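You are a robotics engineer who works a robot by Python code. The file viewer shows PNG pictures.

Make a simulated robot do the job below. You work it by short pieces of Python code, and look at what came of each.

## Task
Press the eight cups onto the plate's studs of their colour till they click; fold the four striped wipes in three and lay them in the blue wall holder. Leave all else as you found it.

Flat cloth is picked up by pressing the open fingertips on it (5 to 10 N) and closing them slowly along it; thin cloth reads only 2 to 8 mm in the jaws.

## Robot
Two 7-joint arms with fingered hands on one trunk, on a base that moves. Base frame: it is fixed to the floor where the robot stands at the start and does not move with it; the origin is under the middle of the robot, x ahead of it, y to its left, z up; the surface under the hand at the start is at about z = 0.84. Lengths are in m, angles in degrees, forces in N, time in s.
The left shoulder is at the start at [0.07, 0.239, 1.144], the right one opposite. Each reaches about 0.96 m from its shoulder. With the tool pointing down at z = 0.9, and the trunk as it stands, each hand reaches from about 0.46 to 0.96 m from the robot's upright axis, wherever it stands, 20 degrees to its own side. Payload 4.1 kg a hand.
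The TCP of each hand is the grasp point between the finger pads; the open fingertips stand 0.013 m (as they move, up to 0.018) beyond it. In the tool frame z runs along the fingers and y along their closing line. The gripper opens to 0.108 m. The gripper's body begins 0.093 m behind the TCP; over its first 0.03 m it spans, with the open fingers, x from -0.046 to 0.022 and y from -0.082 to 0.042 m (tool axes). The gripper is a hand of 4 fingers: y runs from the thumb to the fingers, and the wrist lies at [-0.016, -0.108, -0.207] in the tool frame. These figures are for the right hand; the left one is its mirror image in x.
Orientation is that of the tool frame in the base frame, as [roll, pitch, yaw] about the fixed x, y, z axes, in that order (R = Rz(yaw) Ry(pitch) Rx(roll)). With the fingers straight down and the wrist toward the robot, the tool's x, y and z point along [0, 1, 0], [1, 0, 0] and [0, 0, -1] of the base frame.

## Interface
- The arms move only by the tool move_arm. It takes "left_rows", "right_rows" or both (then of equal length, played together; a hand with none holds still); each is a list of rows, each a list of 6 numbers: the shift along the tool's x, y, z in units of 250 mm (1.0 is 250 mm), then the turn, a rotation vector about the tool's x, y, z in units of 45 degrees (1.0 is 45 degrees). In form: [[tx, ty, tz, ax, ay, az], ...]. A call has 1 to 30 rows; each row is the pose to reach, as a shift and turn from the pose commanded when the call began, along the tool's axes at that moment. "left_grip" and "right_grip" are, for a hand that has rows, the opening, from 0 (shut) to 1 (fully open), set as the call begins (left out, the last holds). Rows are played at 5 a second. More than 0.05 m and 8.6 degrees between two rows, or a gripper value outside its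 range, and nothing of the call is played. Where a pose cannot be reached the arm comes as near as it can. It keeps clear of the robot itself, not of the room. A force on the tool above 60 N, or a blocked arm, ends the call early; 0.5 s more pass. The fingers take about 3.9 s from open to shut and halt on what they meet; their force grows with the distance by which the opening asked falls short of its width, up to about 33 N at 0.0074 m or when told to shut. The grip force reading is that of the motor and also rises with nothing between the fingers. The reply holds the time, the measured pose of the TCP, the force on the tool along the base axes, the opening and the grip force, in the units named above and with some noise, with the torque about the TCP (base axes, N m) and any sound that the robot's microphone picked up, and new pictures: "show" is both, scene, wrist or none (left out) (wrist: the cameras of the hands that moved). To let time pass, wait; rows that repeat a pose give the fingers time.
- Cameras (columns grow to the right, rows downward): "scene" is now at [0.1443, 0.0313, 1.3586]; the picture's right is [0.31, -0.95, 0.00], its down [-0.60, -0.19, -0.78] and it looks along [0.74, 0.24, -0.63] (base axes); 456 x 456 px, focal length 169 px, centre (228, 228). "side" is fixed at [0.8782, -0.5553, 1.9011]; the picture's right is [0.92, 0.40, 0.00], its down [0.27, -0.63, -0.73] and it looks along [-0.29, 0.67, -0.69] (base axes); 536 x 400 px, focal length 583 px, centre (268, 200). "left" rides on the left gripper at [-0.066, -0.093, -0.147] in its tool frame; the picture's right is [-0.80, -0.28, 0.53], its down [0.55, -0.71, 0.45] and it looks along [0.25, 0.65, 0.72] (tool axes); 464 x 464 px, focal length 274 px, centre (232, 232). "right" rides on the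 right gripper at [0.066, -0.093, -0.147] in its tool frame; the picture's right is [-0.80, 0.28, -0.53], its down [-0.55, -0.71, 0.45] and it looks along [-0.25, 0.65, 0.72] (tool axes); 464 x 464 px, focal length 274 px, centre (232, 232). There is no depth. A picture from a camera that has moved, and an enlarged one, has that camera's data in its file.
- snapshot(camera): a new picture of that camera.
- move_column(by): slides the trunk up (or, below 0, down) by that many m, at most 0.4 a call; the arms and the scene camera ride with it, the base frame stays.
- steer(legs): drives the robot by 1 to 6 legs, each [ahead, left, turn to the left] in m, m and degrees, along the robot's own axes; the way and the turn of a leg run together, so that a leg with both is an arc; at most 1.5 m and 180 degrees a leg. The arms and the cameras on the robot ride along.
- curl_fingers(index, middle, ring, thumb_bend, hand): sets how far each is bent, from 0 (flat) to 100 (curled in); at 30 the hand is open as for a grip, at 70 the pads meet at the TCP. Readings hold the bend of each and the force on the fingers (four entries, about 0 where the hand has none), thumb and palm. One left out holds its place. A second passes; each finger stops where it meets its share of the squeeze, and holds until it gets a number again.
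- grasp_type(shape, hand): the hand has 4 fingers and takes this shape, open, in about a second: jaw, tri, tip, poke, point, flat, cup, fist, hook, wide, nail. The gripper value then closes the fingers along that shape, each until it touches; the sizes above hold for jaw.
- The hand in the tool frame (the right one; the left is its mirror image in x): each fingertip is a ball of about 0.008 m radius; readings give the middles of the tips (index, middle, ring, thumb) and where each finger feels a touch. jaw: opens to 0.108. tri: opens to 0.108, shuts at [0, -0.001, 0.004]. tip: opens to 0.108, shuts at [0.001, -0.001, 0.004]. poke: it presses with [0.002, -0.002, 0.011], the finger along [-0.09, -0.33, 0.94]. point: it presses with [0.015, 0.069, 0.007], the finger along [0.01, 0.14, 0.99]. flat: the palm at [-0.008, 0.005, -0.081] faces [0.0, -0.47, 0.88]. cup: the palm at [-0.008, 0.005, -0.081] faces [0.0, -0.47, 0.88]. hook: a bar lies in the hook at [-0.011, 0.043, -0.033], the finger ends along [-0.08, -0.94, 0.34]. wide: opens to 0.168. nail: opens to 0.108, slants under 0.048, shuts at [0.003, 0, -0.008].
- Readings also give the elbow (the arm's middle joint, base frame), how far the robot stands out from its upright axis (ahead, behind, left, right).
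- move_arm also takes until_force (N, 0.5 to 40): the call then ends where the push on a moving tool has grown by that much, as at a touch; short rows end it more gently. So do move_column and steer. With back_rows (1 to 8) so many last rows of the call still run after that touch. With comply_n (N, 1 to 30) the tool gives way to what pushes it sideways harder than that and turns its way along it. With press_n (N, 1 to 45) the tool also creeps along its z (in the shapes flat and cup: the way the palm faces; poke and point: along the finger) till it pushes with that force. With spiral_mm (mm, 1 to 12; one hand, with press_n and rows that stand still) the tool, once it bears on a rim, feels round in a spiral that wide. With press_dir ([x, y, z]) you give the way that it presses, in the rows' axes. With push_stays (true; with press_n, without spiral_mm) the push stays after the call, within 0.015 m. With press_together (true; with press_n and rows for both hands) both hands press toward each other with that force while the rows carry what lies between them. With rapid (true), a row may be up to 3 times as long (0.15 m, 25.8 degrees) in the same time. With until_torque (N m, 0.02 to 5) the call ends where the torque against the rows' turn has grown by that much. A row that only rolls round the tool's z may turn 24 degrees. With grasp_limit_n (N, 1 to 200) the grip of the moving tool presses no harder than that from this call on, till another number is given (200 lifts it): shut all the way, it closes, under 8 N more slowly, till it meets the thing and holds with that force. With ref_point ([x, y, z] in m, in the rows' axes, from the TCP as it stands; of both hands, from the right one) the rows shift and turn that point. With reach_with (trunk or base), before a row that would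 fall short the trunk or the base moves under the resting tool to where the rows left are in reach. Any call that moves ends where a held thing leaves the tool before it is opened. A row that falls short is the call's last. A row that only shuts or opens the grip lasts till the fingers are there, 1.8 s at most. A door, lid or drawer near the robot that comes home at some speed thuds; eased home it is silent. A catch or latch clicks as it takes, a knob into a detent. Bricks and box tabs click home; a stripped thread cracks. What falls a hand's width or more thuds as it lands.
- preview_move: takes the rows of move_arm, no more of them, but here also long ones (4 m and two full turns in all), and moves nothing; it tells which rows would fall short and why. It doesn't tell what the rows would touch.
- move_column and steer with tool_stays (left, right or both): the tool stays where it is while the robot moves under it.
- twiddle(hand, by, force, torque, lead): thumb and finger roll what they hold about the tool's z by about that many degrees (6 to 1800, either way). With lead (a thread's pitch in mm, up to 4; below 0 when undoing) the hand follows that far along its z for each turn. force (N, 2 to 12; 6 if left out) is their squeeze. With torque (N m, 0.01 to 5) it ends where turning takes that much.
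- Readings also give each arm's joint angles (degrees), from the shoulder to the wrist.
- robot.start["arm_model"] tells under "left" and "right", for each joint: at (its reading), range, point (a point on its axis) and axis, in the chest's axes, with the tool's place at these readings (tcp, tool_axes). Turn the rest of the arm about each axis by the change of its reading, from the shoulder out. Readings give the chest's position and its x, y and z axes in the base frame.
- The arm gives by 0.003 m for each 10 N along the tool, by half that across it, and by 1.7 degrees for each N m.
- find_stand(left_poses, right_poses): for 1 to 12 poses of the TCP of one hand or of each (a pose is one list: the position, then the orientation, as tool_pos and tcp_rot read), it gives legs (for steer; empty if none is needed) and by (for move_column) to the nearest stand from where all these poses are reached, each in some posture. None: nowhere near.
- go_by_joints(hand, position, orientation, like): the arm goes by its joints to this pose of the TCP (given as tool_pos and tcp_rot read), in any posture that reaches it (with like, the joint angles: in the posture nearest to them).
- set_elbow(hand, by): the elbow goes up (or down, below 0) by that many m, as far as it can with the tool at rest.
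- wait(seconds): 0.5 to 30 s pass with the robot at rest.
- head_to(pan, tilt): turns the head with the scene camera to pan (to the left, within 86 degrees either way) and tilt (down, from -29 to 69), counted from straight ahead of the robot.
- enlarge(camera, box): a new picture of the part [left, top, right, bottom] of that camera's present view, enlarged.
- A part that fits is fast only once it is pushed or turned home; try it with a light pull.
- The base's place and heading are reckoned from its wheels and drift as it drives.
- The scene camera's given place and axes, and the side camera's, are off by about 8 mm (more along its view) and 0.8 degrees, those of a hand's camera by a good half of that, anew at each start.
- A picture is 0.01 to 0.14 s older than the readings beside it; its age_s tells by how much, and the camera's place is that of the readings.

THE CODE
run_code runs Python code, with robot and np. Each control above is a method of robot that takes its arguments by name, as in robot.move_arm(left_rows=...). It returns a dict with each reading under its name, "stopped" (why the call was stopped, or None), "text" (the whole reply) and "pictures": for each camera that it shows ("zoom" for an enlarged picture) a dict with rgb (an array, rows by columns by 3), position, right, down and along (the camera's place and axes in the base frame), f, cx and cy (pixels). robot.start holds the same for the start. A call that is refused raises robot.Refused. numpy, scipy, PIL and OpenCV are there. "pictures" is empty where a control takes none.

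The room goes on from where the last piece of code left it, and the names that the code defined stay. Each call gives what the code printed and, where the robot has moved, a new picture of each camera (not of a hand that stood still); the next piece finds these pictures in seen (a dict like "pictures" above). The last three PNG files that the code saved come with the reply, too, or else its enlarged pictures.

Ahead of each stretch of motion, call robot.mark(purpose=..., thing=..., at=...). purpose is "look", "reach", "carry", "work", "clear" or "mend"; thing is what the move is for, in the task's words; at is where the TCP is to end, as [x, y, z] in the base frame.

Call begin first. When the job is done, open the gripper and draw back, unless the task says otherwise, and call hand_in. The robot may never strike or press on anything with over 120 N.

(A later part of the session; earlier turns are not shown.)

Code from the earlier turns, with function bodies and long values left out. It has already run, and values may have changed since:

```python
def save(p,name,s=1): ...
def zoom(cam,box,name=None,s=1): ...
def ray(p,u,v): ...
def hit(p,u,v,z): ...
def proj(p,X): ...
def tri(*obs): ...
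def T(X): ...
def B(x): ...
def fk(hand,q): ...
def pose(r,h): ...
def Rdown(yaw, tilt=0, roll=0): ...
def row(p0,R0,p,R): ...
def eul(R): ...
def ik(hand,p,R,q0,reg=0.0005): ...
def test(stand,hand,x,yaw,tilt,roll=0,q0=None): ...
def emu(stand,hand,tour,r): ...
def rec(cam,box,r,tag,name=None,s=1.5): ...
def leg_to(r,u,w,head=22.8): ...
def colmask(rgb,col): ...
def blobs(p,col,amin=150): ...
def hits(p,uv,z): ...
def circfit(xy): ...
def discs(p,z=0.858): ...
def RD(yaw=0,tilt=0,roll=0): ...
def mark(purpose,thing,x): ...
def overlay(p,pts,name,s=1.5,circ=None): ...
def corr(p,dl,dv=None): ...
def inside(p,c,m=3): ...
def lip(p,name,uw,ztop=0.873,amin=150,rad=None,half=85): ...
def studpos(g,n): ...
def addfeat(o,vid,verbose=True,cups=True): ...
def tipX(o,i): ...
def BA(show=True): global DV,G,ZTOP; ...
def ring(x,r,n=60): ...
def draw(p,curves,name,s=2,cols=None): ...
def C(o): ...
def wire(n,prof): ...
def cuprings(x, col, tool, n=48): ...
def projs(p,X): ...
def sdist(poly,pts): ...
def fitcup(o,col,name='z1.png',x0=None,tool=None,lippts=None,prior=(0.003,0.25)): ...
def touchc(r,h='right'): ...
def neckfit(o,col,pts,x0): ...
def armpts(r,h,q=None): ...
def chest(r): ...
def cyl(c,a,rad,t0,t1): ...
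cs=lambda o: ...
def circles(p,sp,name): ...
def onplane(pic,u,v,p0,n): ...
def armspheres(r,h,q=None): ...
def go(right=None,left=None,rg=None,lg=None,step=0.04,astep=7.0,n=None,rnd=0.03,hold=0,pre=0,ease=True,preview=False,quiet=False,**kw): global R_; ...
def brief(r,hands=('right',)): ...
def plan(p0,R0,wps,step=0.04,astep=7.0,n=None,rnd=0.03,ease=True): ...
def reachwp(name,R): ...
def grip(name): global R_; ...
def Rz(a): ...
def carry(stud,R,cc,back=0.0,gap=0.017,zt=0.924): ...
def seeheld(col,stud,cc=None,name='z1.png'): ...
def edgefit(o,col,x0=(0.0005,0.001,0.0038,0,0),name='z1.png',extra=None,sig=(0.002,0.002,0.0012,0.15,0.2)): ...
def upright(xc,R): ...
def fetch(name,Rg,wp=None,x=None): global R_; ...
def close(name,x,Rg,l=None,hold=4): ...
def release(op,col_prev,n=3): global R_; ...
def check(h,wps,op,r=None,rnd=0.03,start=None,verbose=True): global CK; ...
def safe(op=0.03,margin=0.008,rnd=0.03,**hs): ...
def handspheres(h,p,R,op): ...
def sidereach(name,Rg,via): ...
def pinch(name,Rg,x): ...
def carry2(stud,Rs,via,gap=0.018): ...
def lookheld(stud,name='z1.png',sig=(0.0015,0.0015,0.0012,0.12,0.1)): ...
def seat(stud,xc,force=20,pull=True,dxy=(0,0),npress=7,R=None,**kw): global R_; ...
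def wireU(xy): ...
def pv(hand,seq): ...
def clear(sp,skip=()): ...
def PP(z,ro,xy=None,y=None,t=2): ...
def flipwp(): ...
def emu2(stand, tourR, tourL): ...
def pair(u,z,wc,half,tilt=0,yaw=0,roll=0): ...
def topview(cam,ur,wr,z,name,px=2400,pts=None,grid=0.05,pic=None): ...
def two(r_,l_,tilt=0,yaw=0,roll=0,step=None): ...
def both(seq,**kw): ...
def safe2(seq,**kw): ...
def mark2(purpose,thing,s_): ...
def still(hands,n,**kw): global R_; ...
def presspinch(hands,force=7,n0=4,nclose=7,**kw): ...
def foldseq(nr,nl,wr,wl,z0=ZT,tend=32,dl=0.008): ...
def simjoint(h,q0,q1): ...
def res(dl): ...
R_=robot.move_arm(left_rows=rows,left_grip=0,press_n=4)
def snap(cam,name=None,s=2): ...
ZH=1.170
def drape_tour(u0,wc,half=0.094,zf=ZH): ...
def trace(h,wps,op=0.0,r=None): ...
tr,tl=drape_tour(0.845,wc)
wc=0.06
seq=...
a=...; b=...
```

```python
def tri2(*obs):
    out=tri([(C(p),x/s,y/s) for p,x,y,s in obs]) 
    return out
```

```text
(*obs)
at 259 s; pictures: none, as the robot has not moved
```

```python
def tri2(*obs):
    X,e=tri(*[(C(p),x/s,y/s) for p,x,y,s in obs]); return T(X).round(3),e
print(a['rgb'].shape,b['rgb'].shape)
print('LB',tri2((a,553,281,2),(b,220,456,1.5)))
print('RB',tri2((a,620,505,2),(b,517,429,1.5)))
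c=rec('left',[200,220,464,464],R_,'l1','z1.png',2); d=rec('right',[0,160,300,460],R_,'l1','z2.png',2)
e=rec('side',[380,10,470,110],R_,'l1','z3.png',2)
```

```text
(400, 536, 3) (456, 456, 3)
LB (array([0.817, 0.177, 1.202]), [0.0, 0.0])
RB (array([ 0.82 , -0.065,  1.224]), [0.0005, 0.0005])
at 260 s; pictures: z1.png, z2.png, z3.png
```

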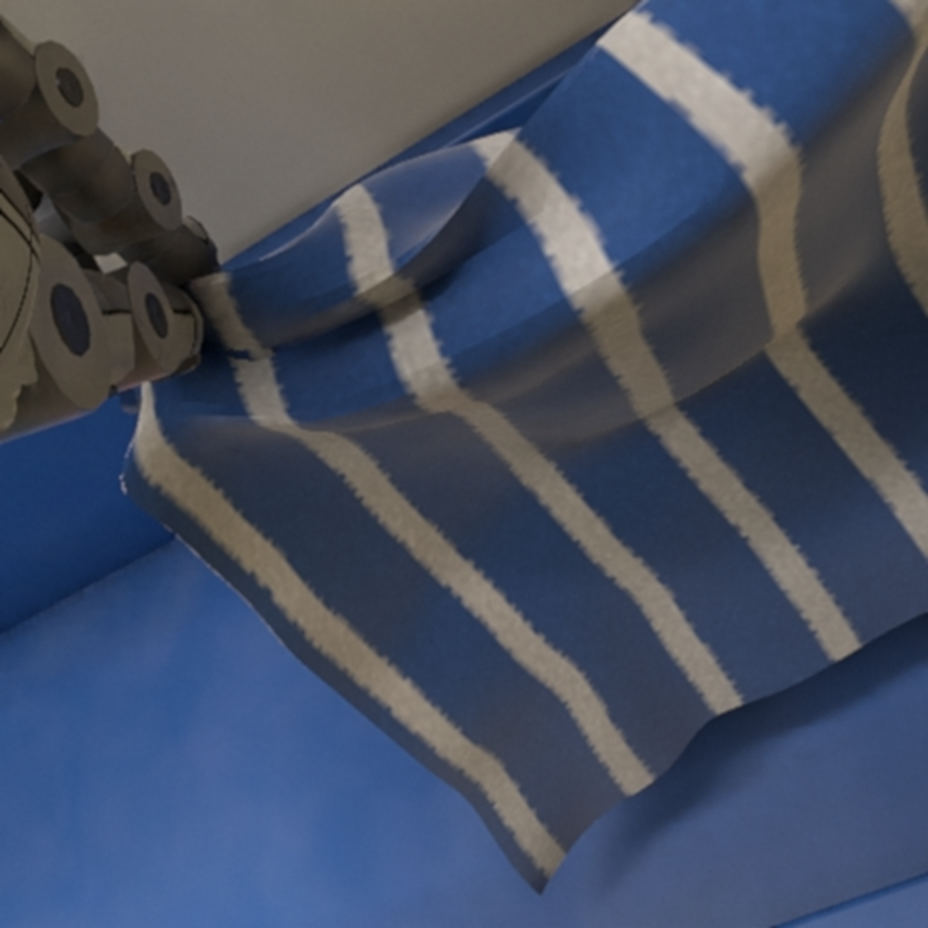

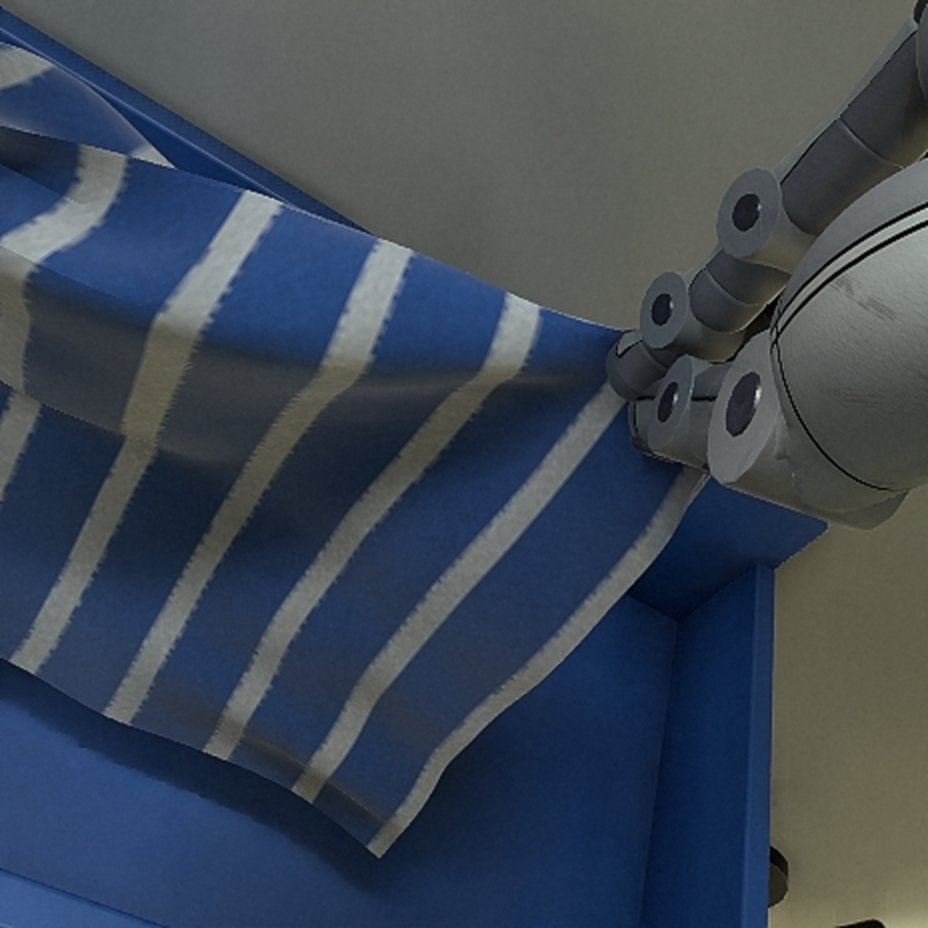

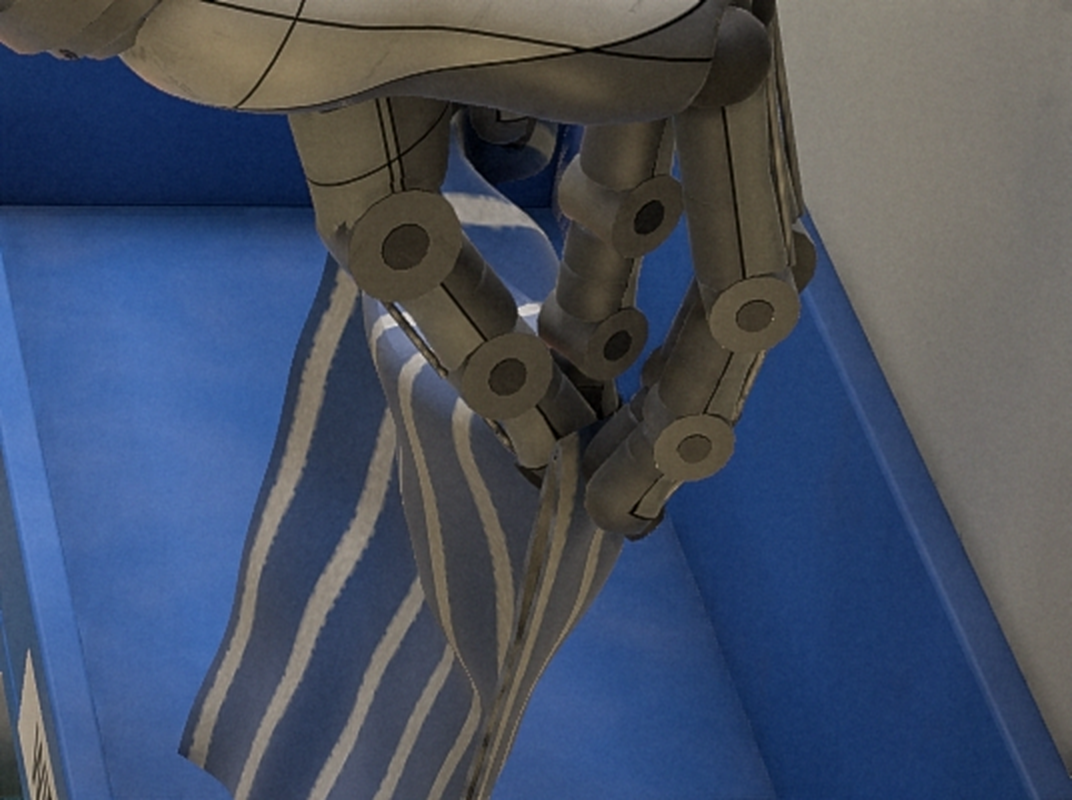

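```python
for u,z,ts in [(0.95,1.272,(20,28,34)),(0.96,1.272,(20,28,34,40)),(0.848,1.197,(10,16,22,28)),(0.855,1.197,(10,16,22,28))]:
    for t in ts:
        print(u,z,t,[clear(handspheres('right',B([u,0,z]),RD(0,t),op),('table','holder floor')) for op in (0.0,0.03)])
```

```text
0.95 1.272 20 [(0.0079, 'wall'), (0.0016, 'wall')]
0.95 1.272 28 [(0.0157, 'wall'), (0.0078, 'holder back')]
0.95 1.272 34 [(0.0201, 'holder back'), (0.0087, 'holder back')]
0.96 1.272 20 [(-0.0021, 'wall'), (-0.0084, 'wall')]
0.96 1.272 28 [(0.0057, 'wall'), (-0.0022, 'holder back')]
0.96 1.272 34 [(0.0111, 'holder back'), (-0.0013, 'holder back')]
0.96 1.272 40 [(0.0113, 'holder back'), (-0.0, 'holder back')]
0.848 1.197 10 [(0.0189, 'holder lip'), (0.0077, 'holder lip')]
0.848 1.197 16 [(0.0134, 'holder lip'), (0.0038, 'holder lip')]
0.848 1.197 22 [(0.0079, 'holder lip'), (0.0005, 'holder lip')]
0.848 1.197 28 [(0.0021, 'holder lip'), (-0.0014, 'holder lip')]
0.855 1.197 10 [(0.0209, 'holder lip'), (0.0136, 'holder lip')]
0.855 1.197 16 [(0.0148, 'holder lip'), (0.0101, 'holder lip')]
0.855 1.197 22 [(0.0085, 'holder lip'), (0.0073, 'holder lip')]
0.855 1.197 28 [(0.0022, 'holder lip'), (0.0022, 'holder lip')]
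at 260 s; pictures: none, as the robot has not moved
```

```python
wr,wl=wc-0.096,wc+0.096
seq=[two([0.872,wr,1.37],[0.884,wl,1.37],tilt=22),two([0.912,wr,1.325],[0.921,wl,1.325],tilt=26),two([0.948,wr,1.277],[0.951,wl,1.277],tilt=30)]
if safe2(seq,op=0.0):
    mark2('work','blue striped wipe',seq[-1])
    both(seq,step=0.018)
    a=rec('side',[350,40,510,240],R_,'l1','z1.png',2)
```

```text
right arm (0.1439, 'holder lip', [0.948, -0.036, 1.277]) hand (0.0197, 'wall', [0.948, -0.036, 1.277]) ikerr 0.0 q [  84.   50.  -65.   57. -126.   39. -141.]
left arm (0.1009, 'holder lip', [0.951, 0.156, 1.277]) hand (0.0167, 'wall', [0.951, 0.156, 1.277]) ikerr 0.0 q [ 90.  15. -75.  50.  28. -55.  75.]
t=262.7 stopped=None
 right: T=[ 0.9487 -0.0362  1.2765] y=[0.866 0.001 0.5  ] z=[ 0.5   -0.005 -0.866] F=[ 1.7 -0.7  1.4] open=0.0 gf=14.7 ff=[0.0, 0.0, 0.1, 0.0, 0.0, 0.1] q=[  85.   51.  -65.   58. -127.   40. -140.]
 left: T=[0.9513 0.1547 1.2774] y=[ 0.866 -0.002  0.5  ] z=[ 0.5    0.001 -0.866] F=[-1.4 -0.3  1.5] open=0.0 gf=15.1 ff=[0.0, 0.1, 0.0, 0.1, 0.0, 0.0] q=[ 90.  16. -75.  51.  28. -56.  76.]
at 263 s; pictures: scene, right, left, side, z1.png
```

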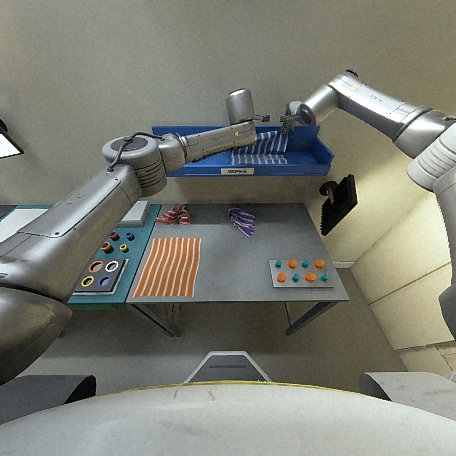

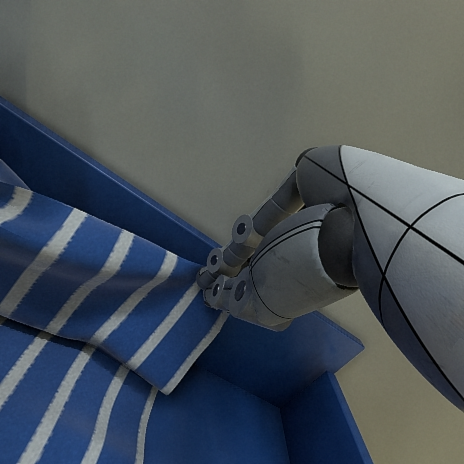

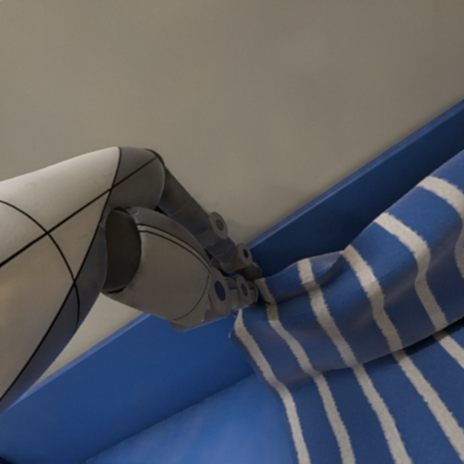

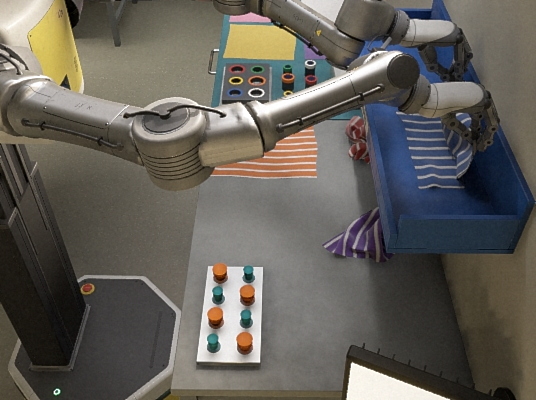

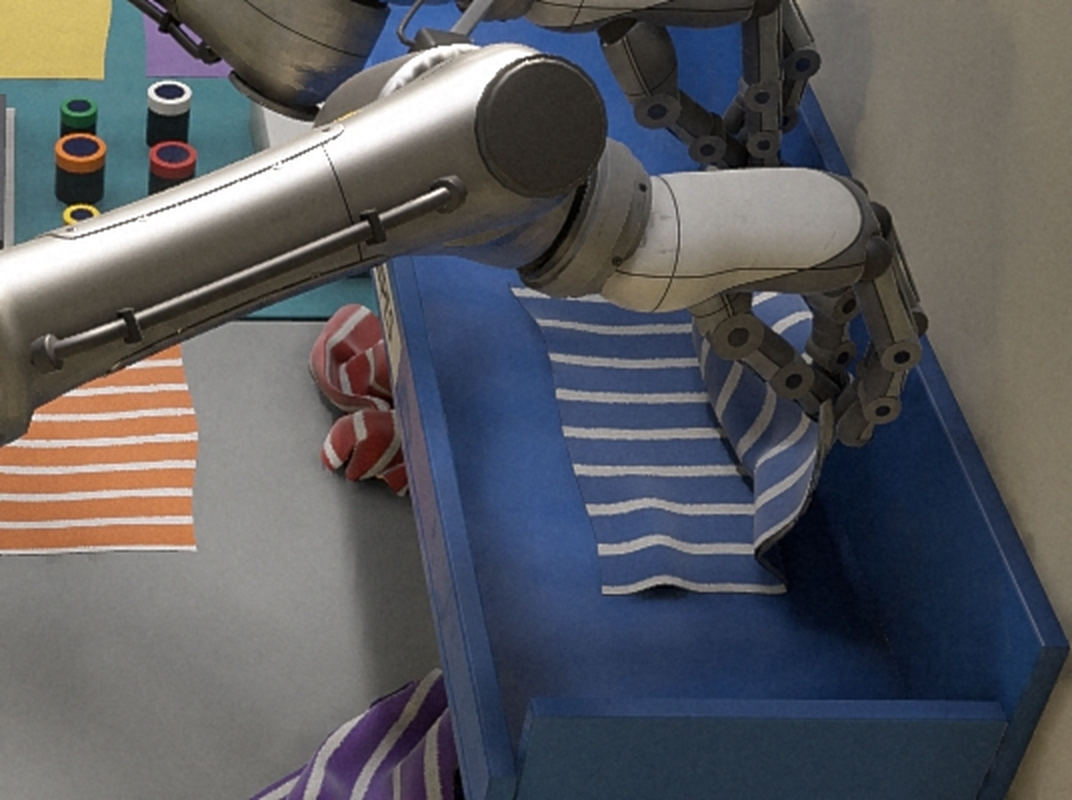

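```python
def hz(p,x,y,z,s=2): return T(hit(C(p),x/s,y/s,z)).round(3)
for x,y in [(601,594),(575,470),(545,340),(511,288),(786,593)]: print(hz(a,x,y,ZH+0.002))
```

```text
[ 0.863 -0.052  1.172]
[0.865 0.039 1.172]
[0.867 0.146 1.172]
[0.856 0.193 1.172]
[ 0.948 -0.05   1.172]
at 263 s; pictures: none, as the robot has not moved
```

```python
wr,wl=wc-0.092,wc+0.1
seq=[two([0.935,wr,1.262],[0.939,wl,1.262],tilt=28),two([0.897,wr,1.235],[0.902,wl,1.235],tilt=24),two([0.871,wr+0.004,1.199],[0.879,wl+0.002,1.199],tilt=20)]
if safe2(seq,op=0.0,margin=0.006):
    mark2('work','blue striped wipe',seq[-1])
    both(seq,step=0.018)
    a=rec('side',[350,60,510,240],R_,'l1','z1.png',2)
```

```text
right arm (0.1201, 'holder lip', [0.871, -0.028, 1.199]) hand (0.0144, 'holder floor', [0.871, -0.028, 1.199]) ikerr 0.0 q [  80.   56.  -68.   73. -126.   49. -132.]
left arm (0.0991, 'holder lip', [0.94, 0.159, 1.264]) hand (0.0144, 'holder floor', [0.879, 0.162, 1.199]) ikerr 0.0 q [ 84.  21. -73.  71.  30. -67.  78.]
t=265.7 stopped=None
 right: T=[ 0.8707 -0.0288  1.1991] y=[ 0.941 -0.     0.339] z=[ 0.339 -0.    -0.941] F=[-0.1 -1.2  1.5] open=0.0 gf=15.3 ff=[0.0, 0.0, 0.0, 0.0, 0.0, 0.0] q=[  80.   57.  -68.   74. -126.   49. -132.]
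 left: T=[0.8789 0.1628 1.1978] y=[0.941 0.001 0.339] z=[ 0.339 -0.003 -0.941] F=[-1.2 -0.5  2.7] open=0.0 gf=15.2 ff=[0.0, 0.1, 0.1, 0.0, 0.0, 0.0] q=[ 83.  21. -73.  71.  30. -68.  78.]
at 266 s; pictures: scene, right, left, side, z1.png
```

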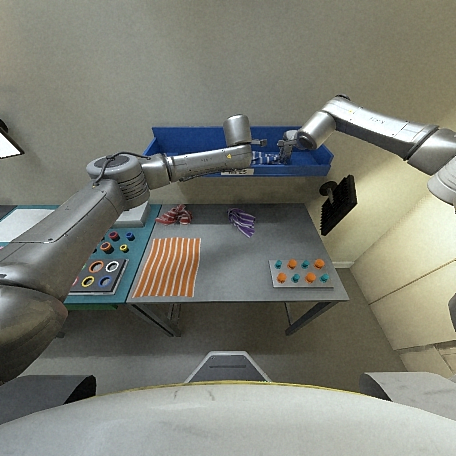

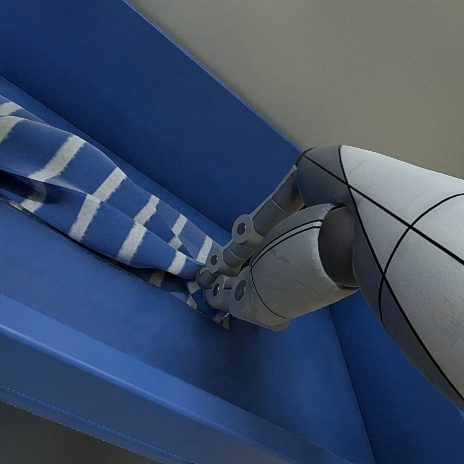

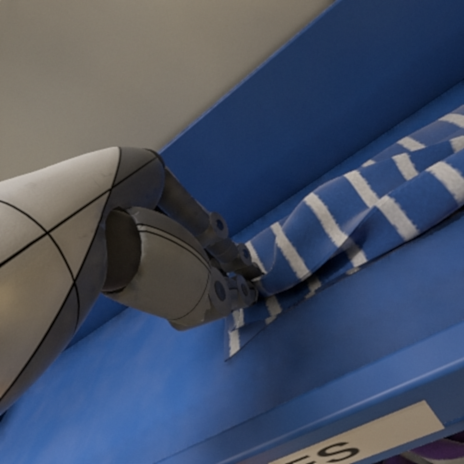

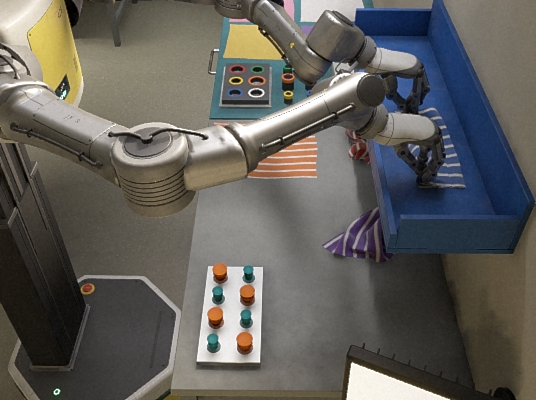

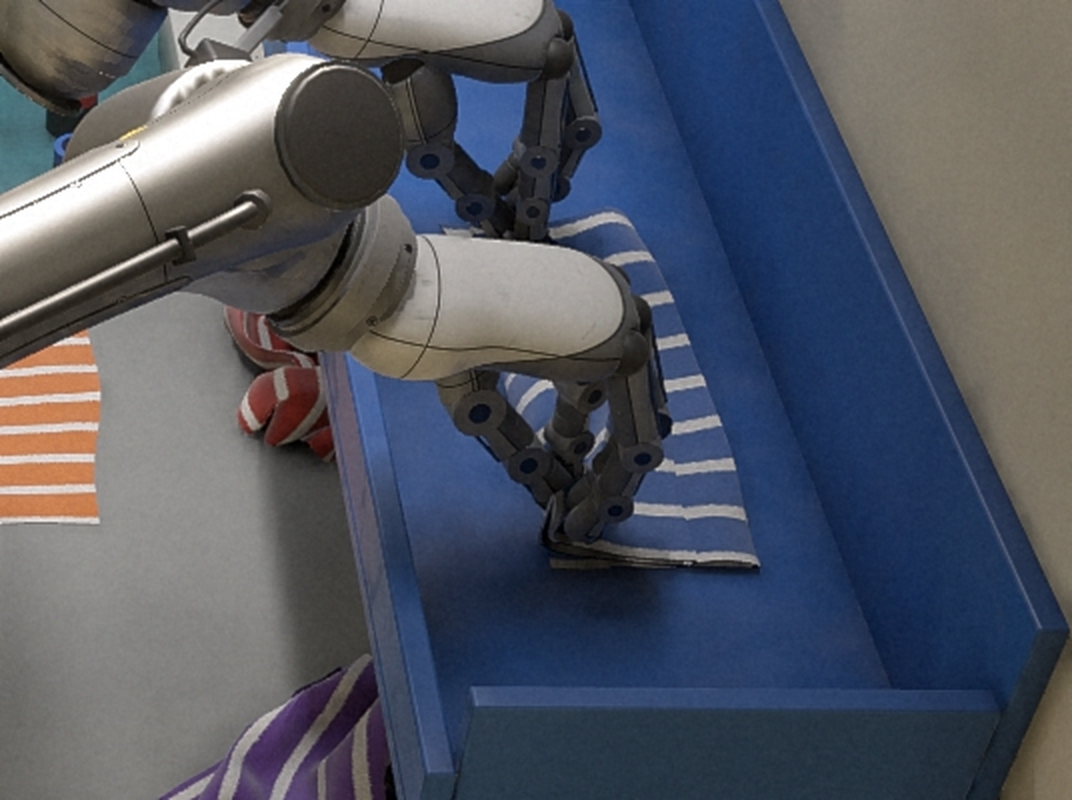

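```python
for x,y in [(551,566),(760,568),(620,212),(443,228)]: print(hz(a,x,y,ZH+0.003))
s1=[two([0.866,wr+0.004,1.203],[0.872,wl+0.002,1.203],tilt=22)]
s2=[two([0.862,wr-0.004,1.235],[0.866,wl+0.01,1.235],tilt=20),two([0.85,wr-0.005,1.29],[0.852,wl+0.02,1.29],tilt=16)]
if safe2(s1+s2,op=0.032,margin=0.005):
    mark2('clear','blue striped wipe',s2[-1])
    both(s1,n=4,rg=0.3,lg=0.3,hold=1)
    both(s2,step=0.025)
    a=rec('side',[350,60,510,240],R_,'l1','z1.png',2)
```

```text
[ 0.864 -0.05   1.173]
[ 0.951 -0.05   1.173]
[0.941 0.209 1.173]
[0.853 0.194 1.173]
right arm (0.1361, 'holder lip', [0.864, -0.031, 1.216]) hand (0.0237, 'holder lip', [0.864, -0.031, 1.216]) ikerr 0.0 q [  87.   59.  -66.   72. -115.   57. -142.]
left arm (0.1175, 'holder lip', [0.87, 0.165, 1.214]) hand (0.0239, 'holder floor', [0.87, 0.165, 1.214]) ikerr 0.0 q [ 89.  26. -67.  77.  41. -76.  72.]
t=267.1 stopped=None
 right: T=[ 0.8658 -0.0274  1.2033] y=[ 0.927 -0.001  0.375] z=[ 0.375  0.003 -0.927] F=[ 0.  -0.8  0.2] open=0.032 gf=0.2 ff=[0.0, 0.0, 0.1, 0.0, 0.0, 0.0] q=[  80.   58.  -67.   78. -130.   48. -128.]
 left: T=[0.8716 0.1618 1.2036] y=[0.926 0.001 0.378] z=[ 0.378 -0.002 -0.926] F=[-1.8  0.1  0.5] open=0.034 gf=0.0 ff=[0.0, 0.2, 0.1, 0.0, 0.1, 0.0] q=[ 82.  22. -73.  75.  26. -70.  80.]
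t=268.7 stopped=None
 right: T=[ 0.8499 -0.0375  1.2901] y=[ 0.959 -0.     0.282] z=[ 0.282 -0.    -0.959] F=[-0.6  0.  -0.8] open=0.032 gf=0.1 ff=[0.0, 0.0, 0.0, 0.0, 0.0, 0.1] q=[  87.   60.  -66.   74. -115.   57. -141.]
 left: T=[0.8518 0.1799 1.2901] y=[ 0.962 -0.002  0.274] z=[ 0.274 -0.    -0.962] F=[-0.9  2.   0.4] open=0.034 gf=0.0 ff=[0.0, 0.0, 0.0, 0.0, 0.0, 0.1] q=[ 89.  26. -67.  78.  41. -77.  72.]
at 269 s; pictures: scene, right, left, side, z1.png
```

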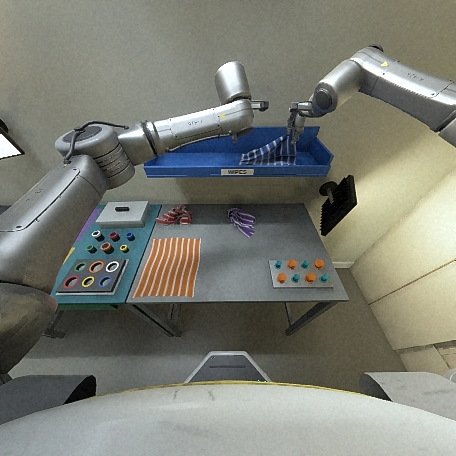

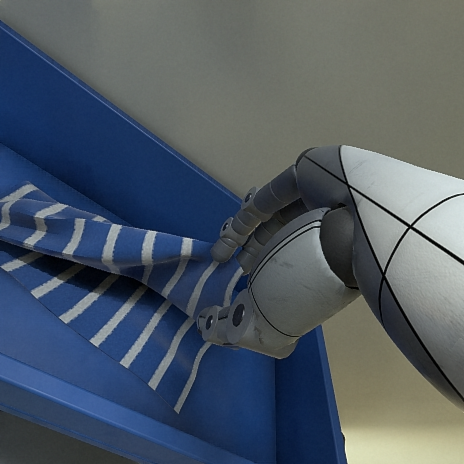

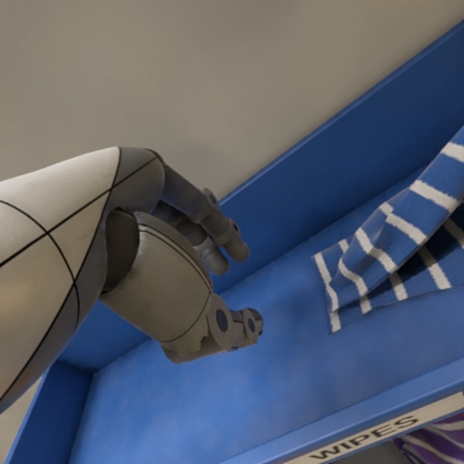

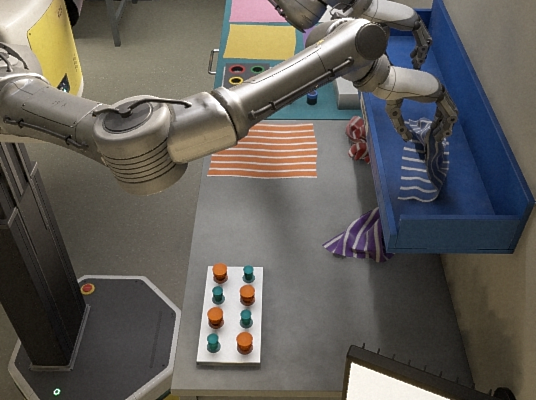

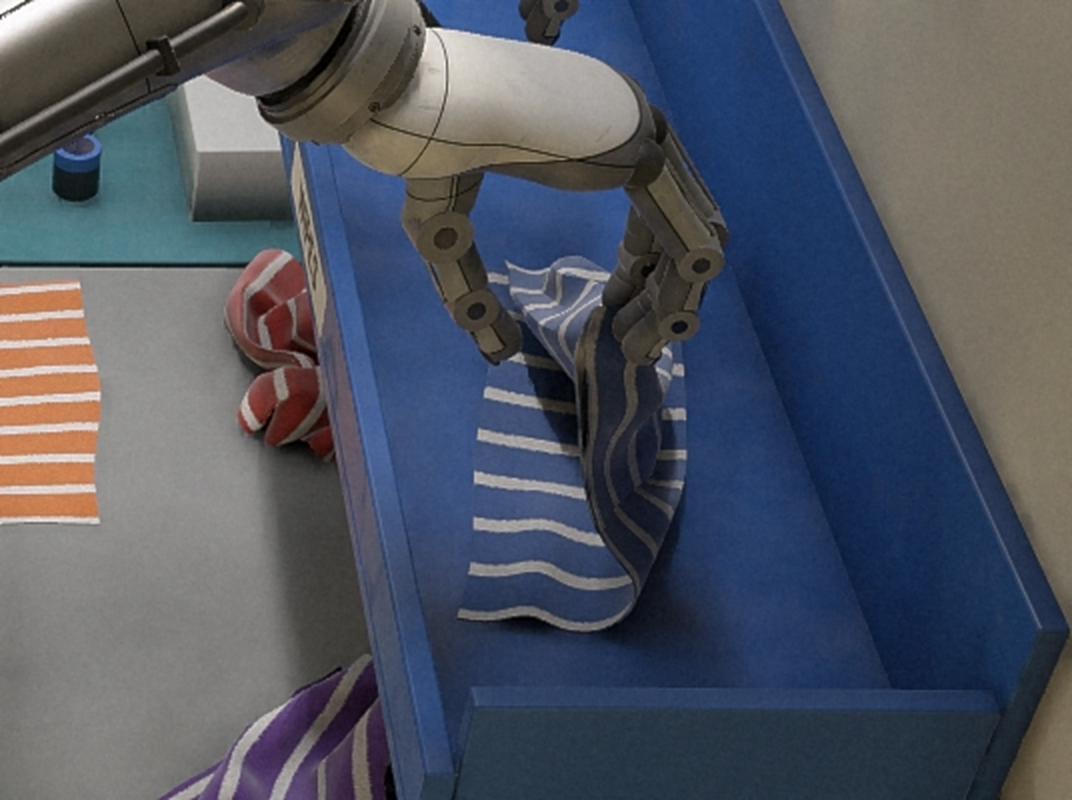

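```python
a=rec('side',[415,100,465,160],R_,'l1','z1.png',2)
b=rec('right',[150,190,300,340],R_,'l1','z2.png',2)
c=rec('scene',[235,100,325,175],R_,'l1','z3.png',2)
print(R_['right_fingertips'],R_['right_bend'],R_['right_finger forces'])
```

```text
[[0.0091, 0.0234, 0.0043], [-0.0096, 0.0238, 0.0038], [-0.028, 0.0239, 0.0002], [-0.0025, -0.0252, 0.0029]] [59.0, 58.0, 58.0, 59.0] [0.0, 0.0, 0.0, 0.0, 0.0, 0.1]
at 269 s; pictures: z1.png, z2.png, z3.png
```

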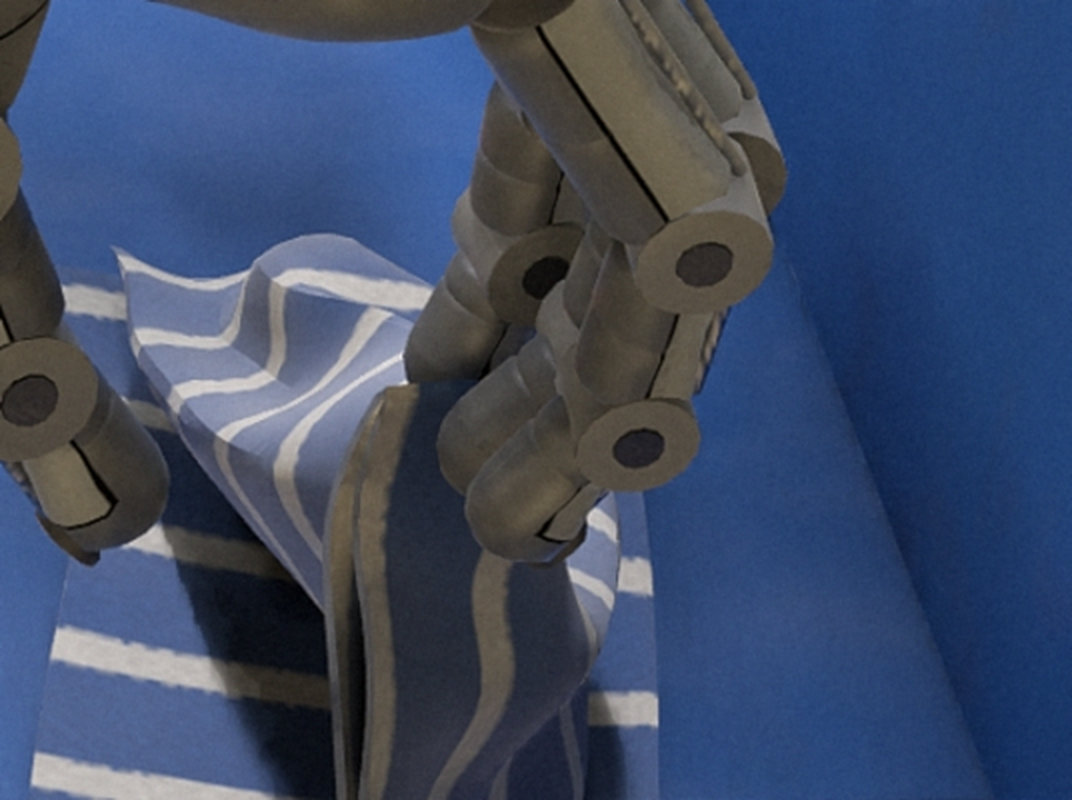

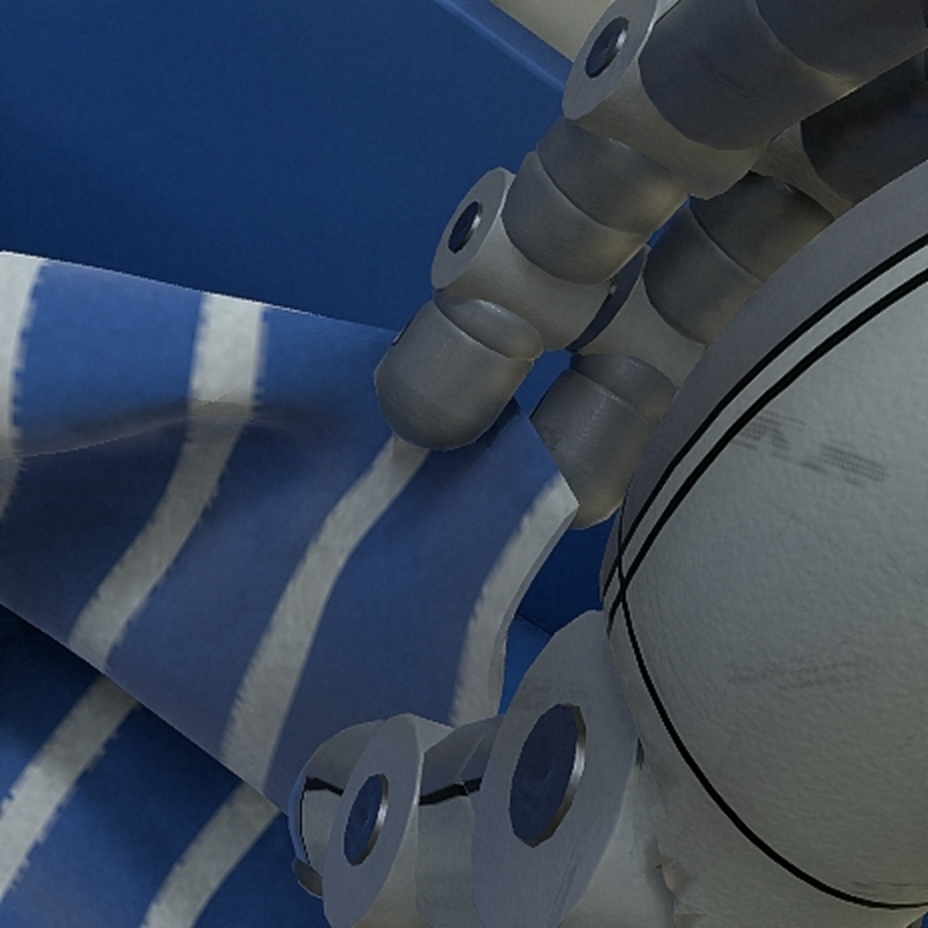

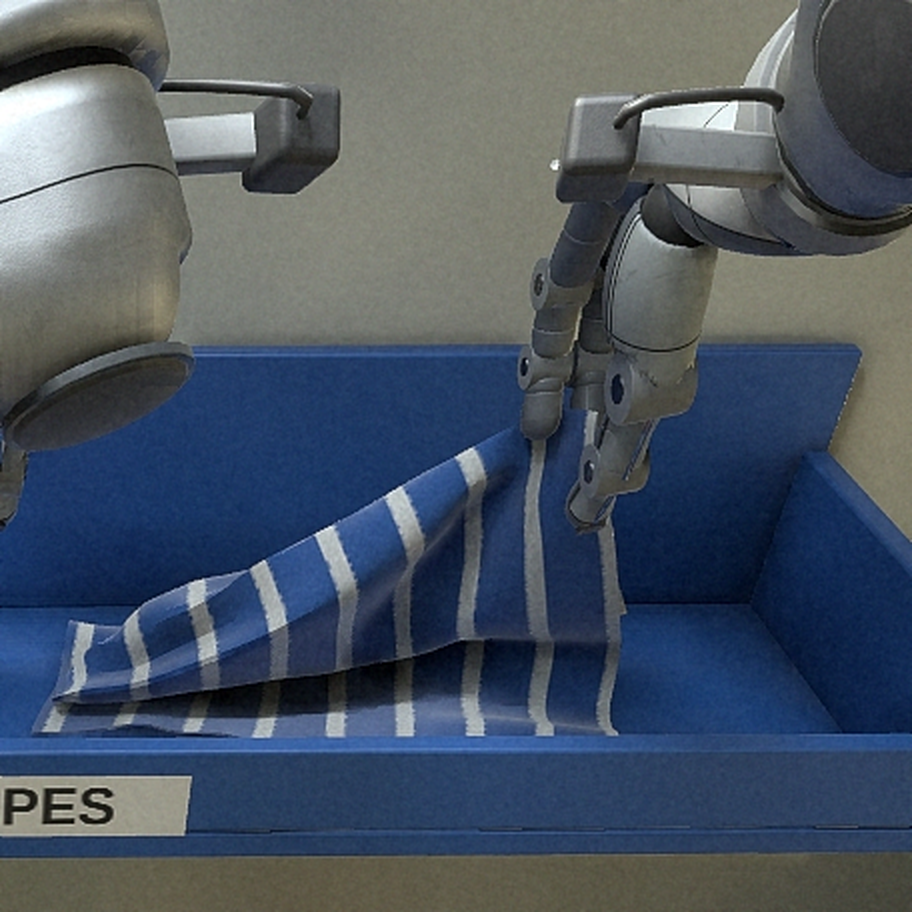

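```python
a,_=topview('side',(0.78,1.0),(-0.14,0.24),ZH+0.003,'z1.png',px=2800,grid=0.02)
b=rec('left',[290,130,464,350],R_,'l1','z2.png',2)
c=rec('right',[0,150,280,430],R_,'l1','z3.png',2)
```

```text
at 269 s; pictures: z1.png, z2.png, z3.png
```

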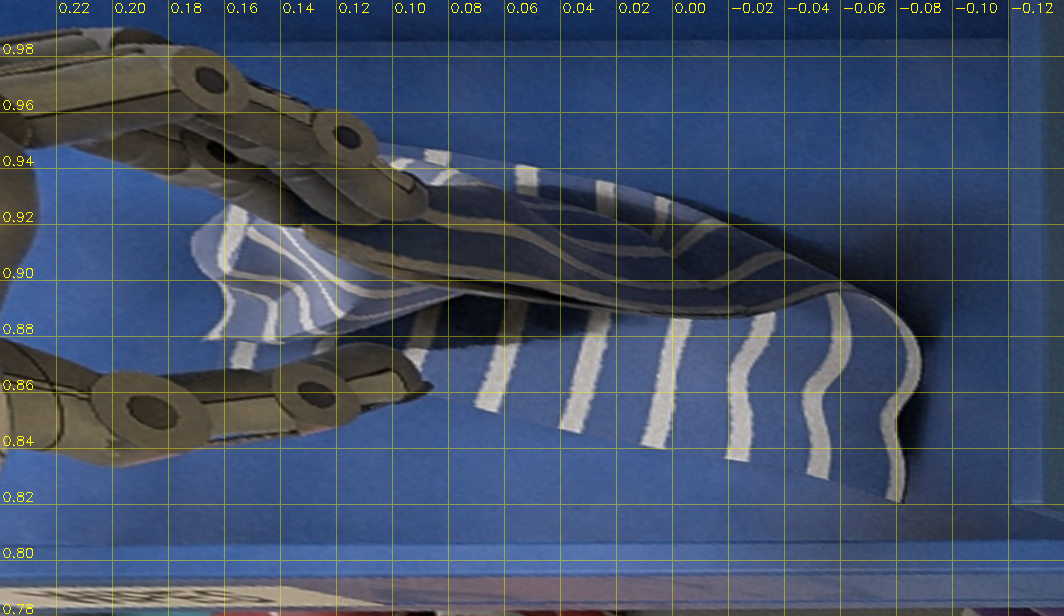

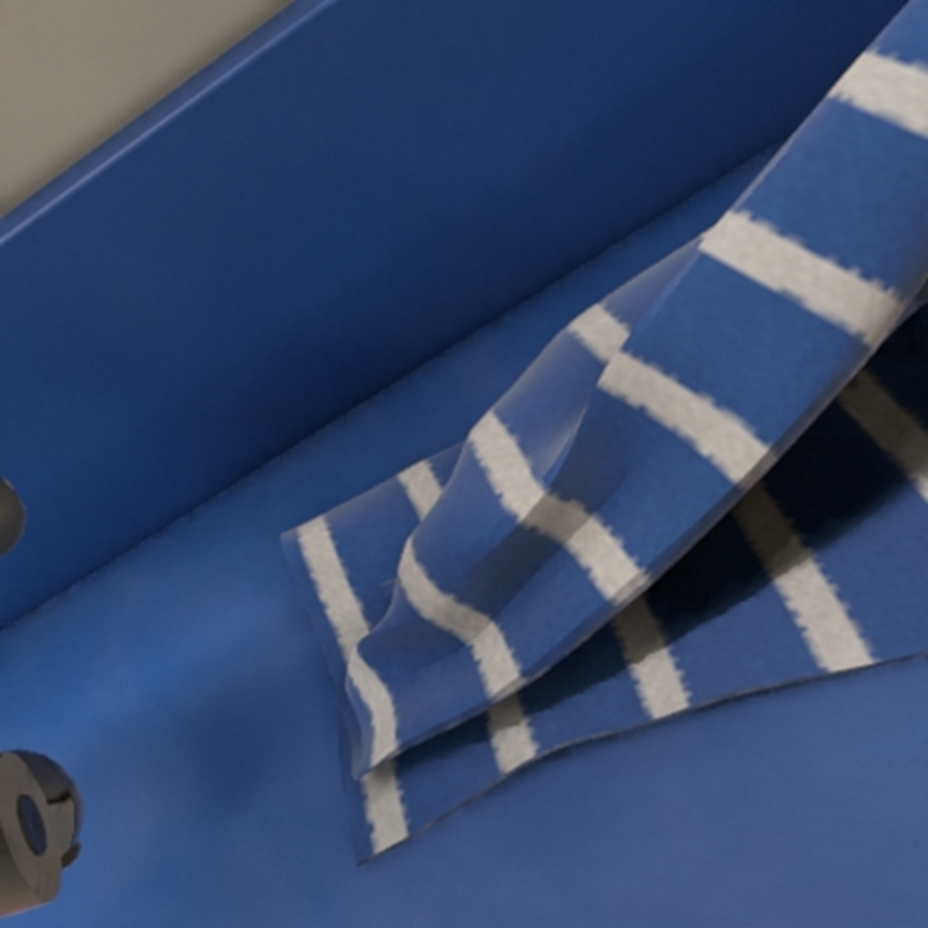

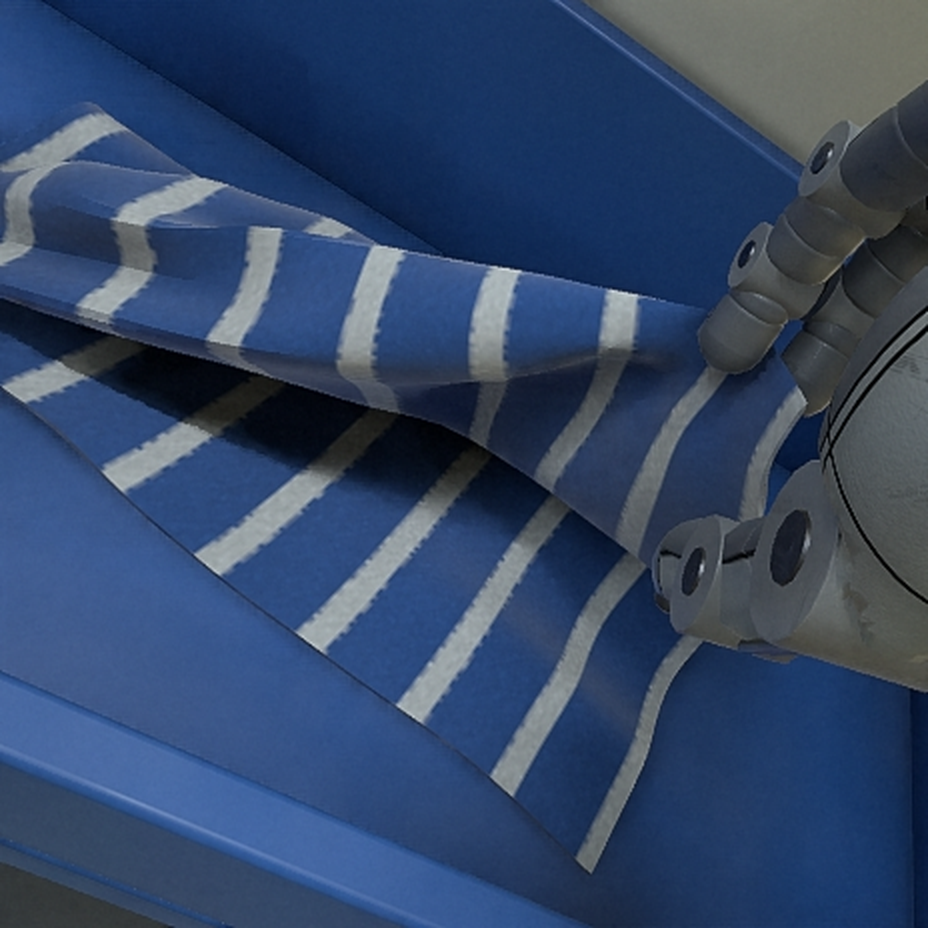

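```python
w=[(B([0.895,-0.05,1.272]),RD(-6,20)),(B([0.882,-0.056,1.24]),RD(-8,18)),(B([0.85,-0.06,1.197]),RD(-8,14))]
if safe(op=0.012,margin=0.005,right=w):
    mark('mend','blue striped wipe',T(w[-1][0]))
    go(right=w,rg=0.08,step=0.018)
    a=rec('side',[380,120,490,220],R_,'l1','z1.png',2)
    b=rec('right',[100,190,300,390],R_,'l1','z2.png',2)
```

```text
right arm (0.1354, 'holder lip', [0.85, -0.06, 1.197]) hand (0.0117, 'holder floor', [0.85, -0.06, 1.197]) ikerr 0.0 q [  81.   58.  -69.   74. -124.   57. -128.]
t=271.0 stopped=stopped in row 9 (right hand): the held thing left the tool; the commanded pose is now the measured one
 right: T=[ 0.8497 -0.0592  1.1971] y=[ 0.961 -0.134  0.24 ] z=[ 0.237 -0.037 -0.971] F=[-0.4  0.2  0.6] open=0.0072 gf=0.1 ff=[0.0, 0.0, 0.0, 0.0, 0.0, 0.0] q=[  82.   58.  -70.   75. -124.   57. -128.]
  [stopped in row 9 (right hand)]: the held thing left the tool; the commanded pose is now the measured one
at 271 s; pictures: scene, right, side, z1.png, z2.png
```

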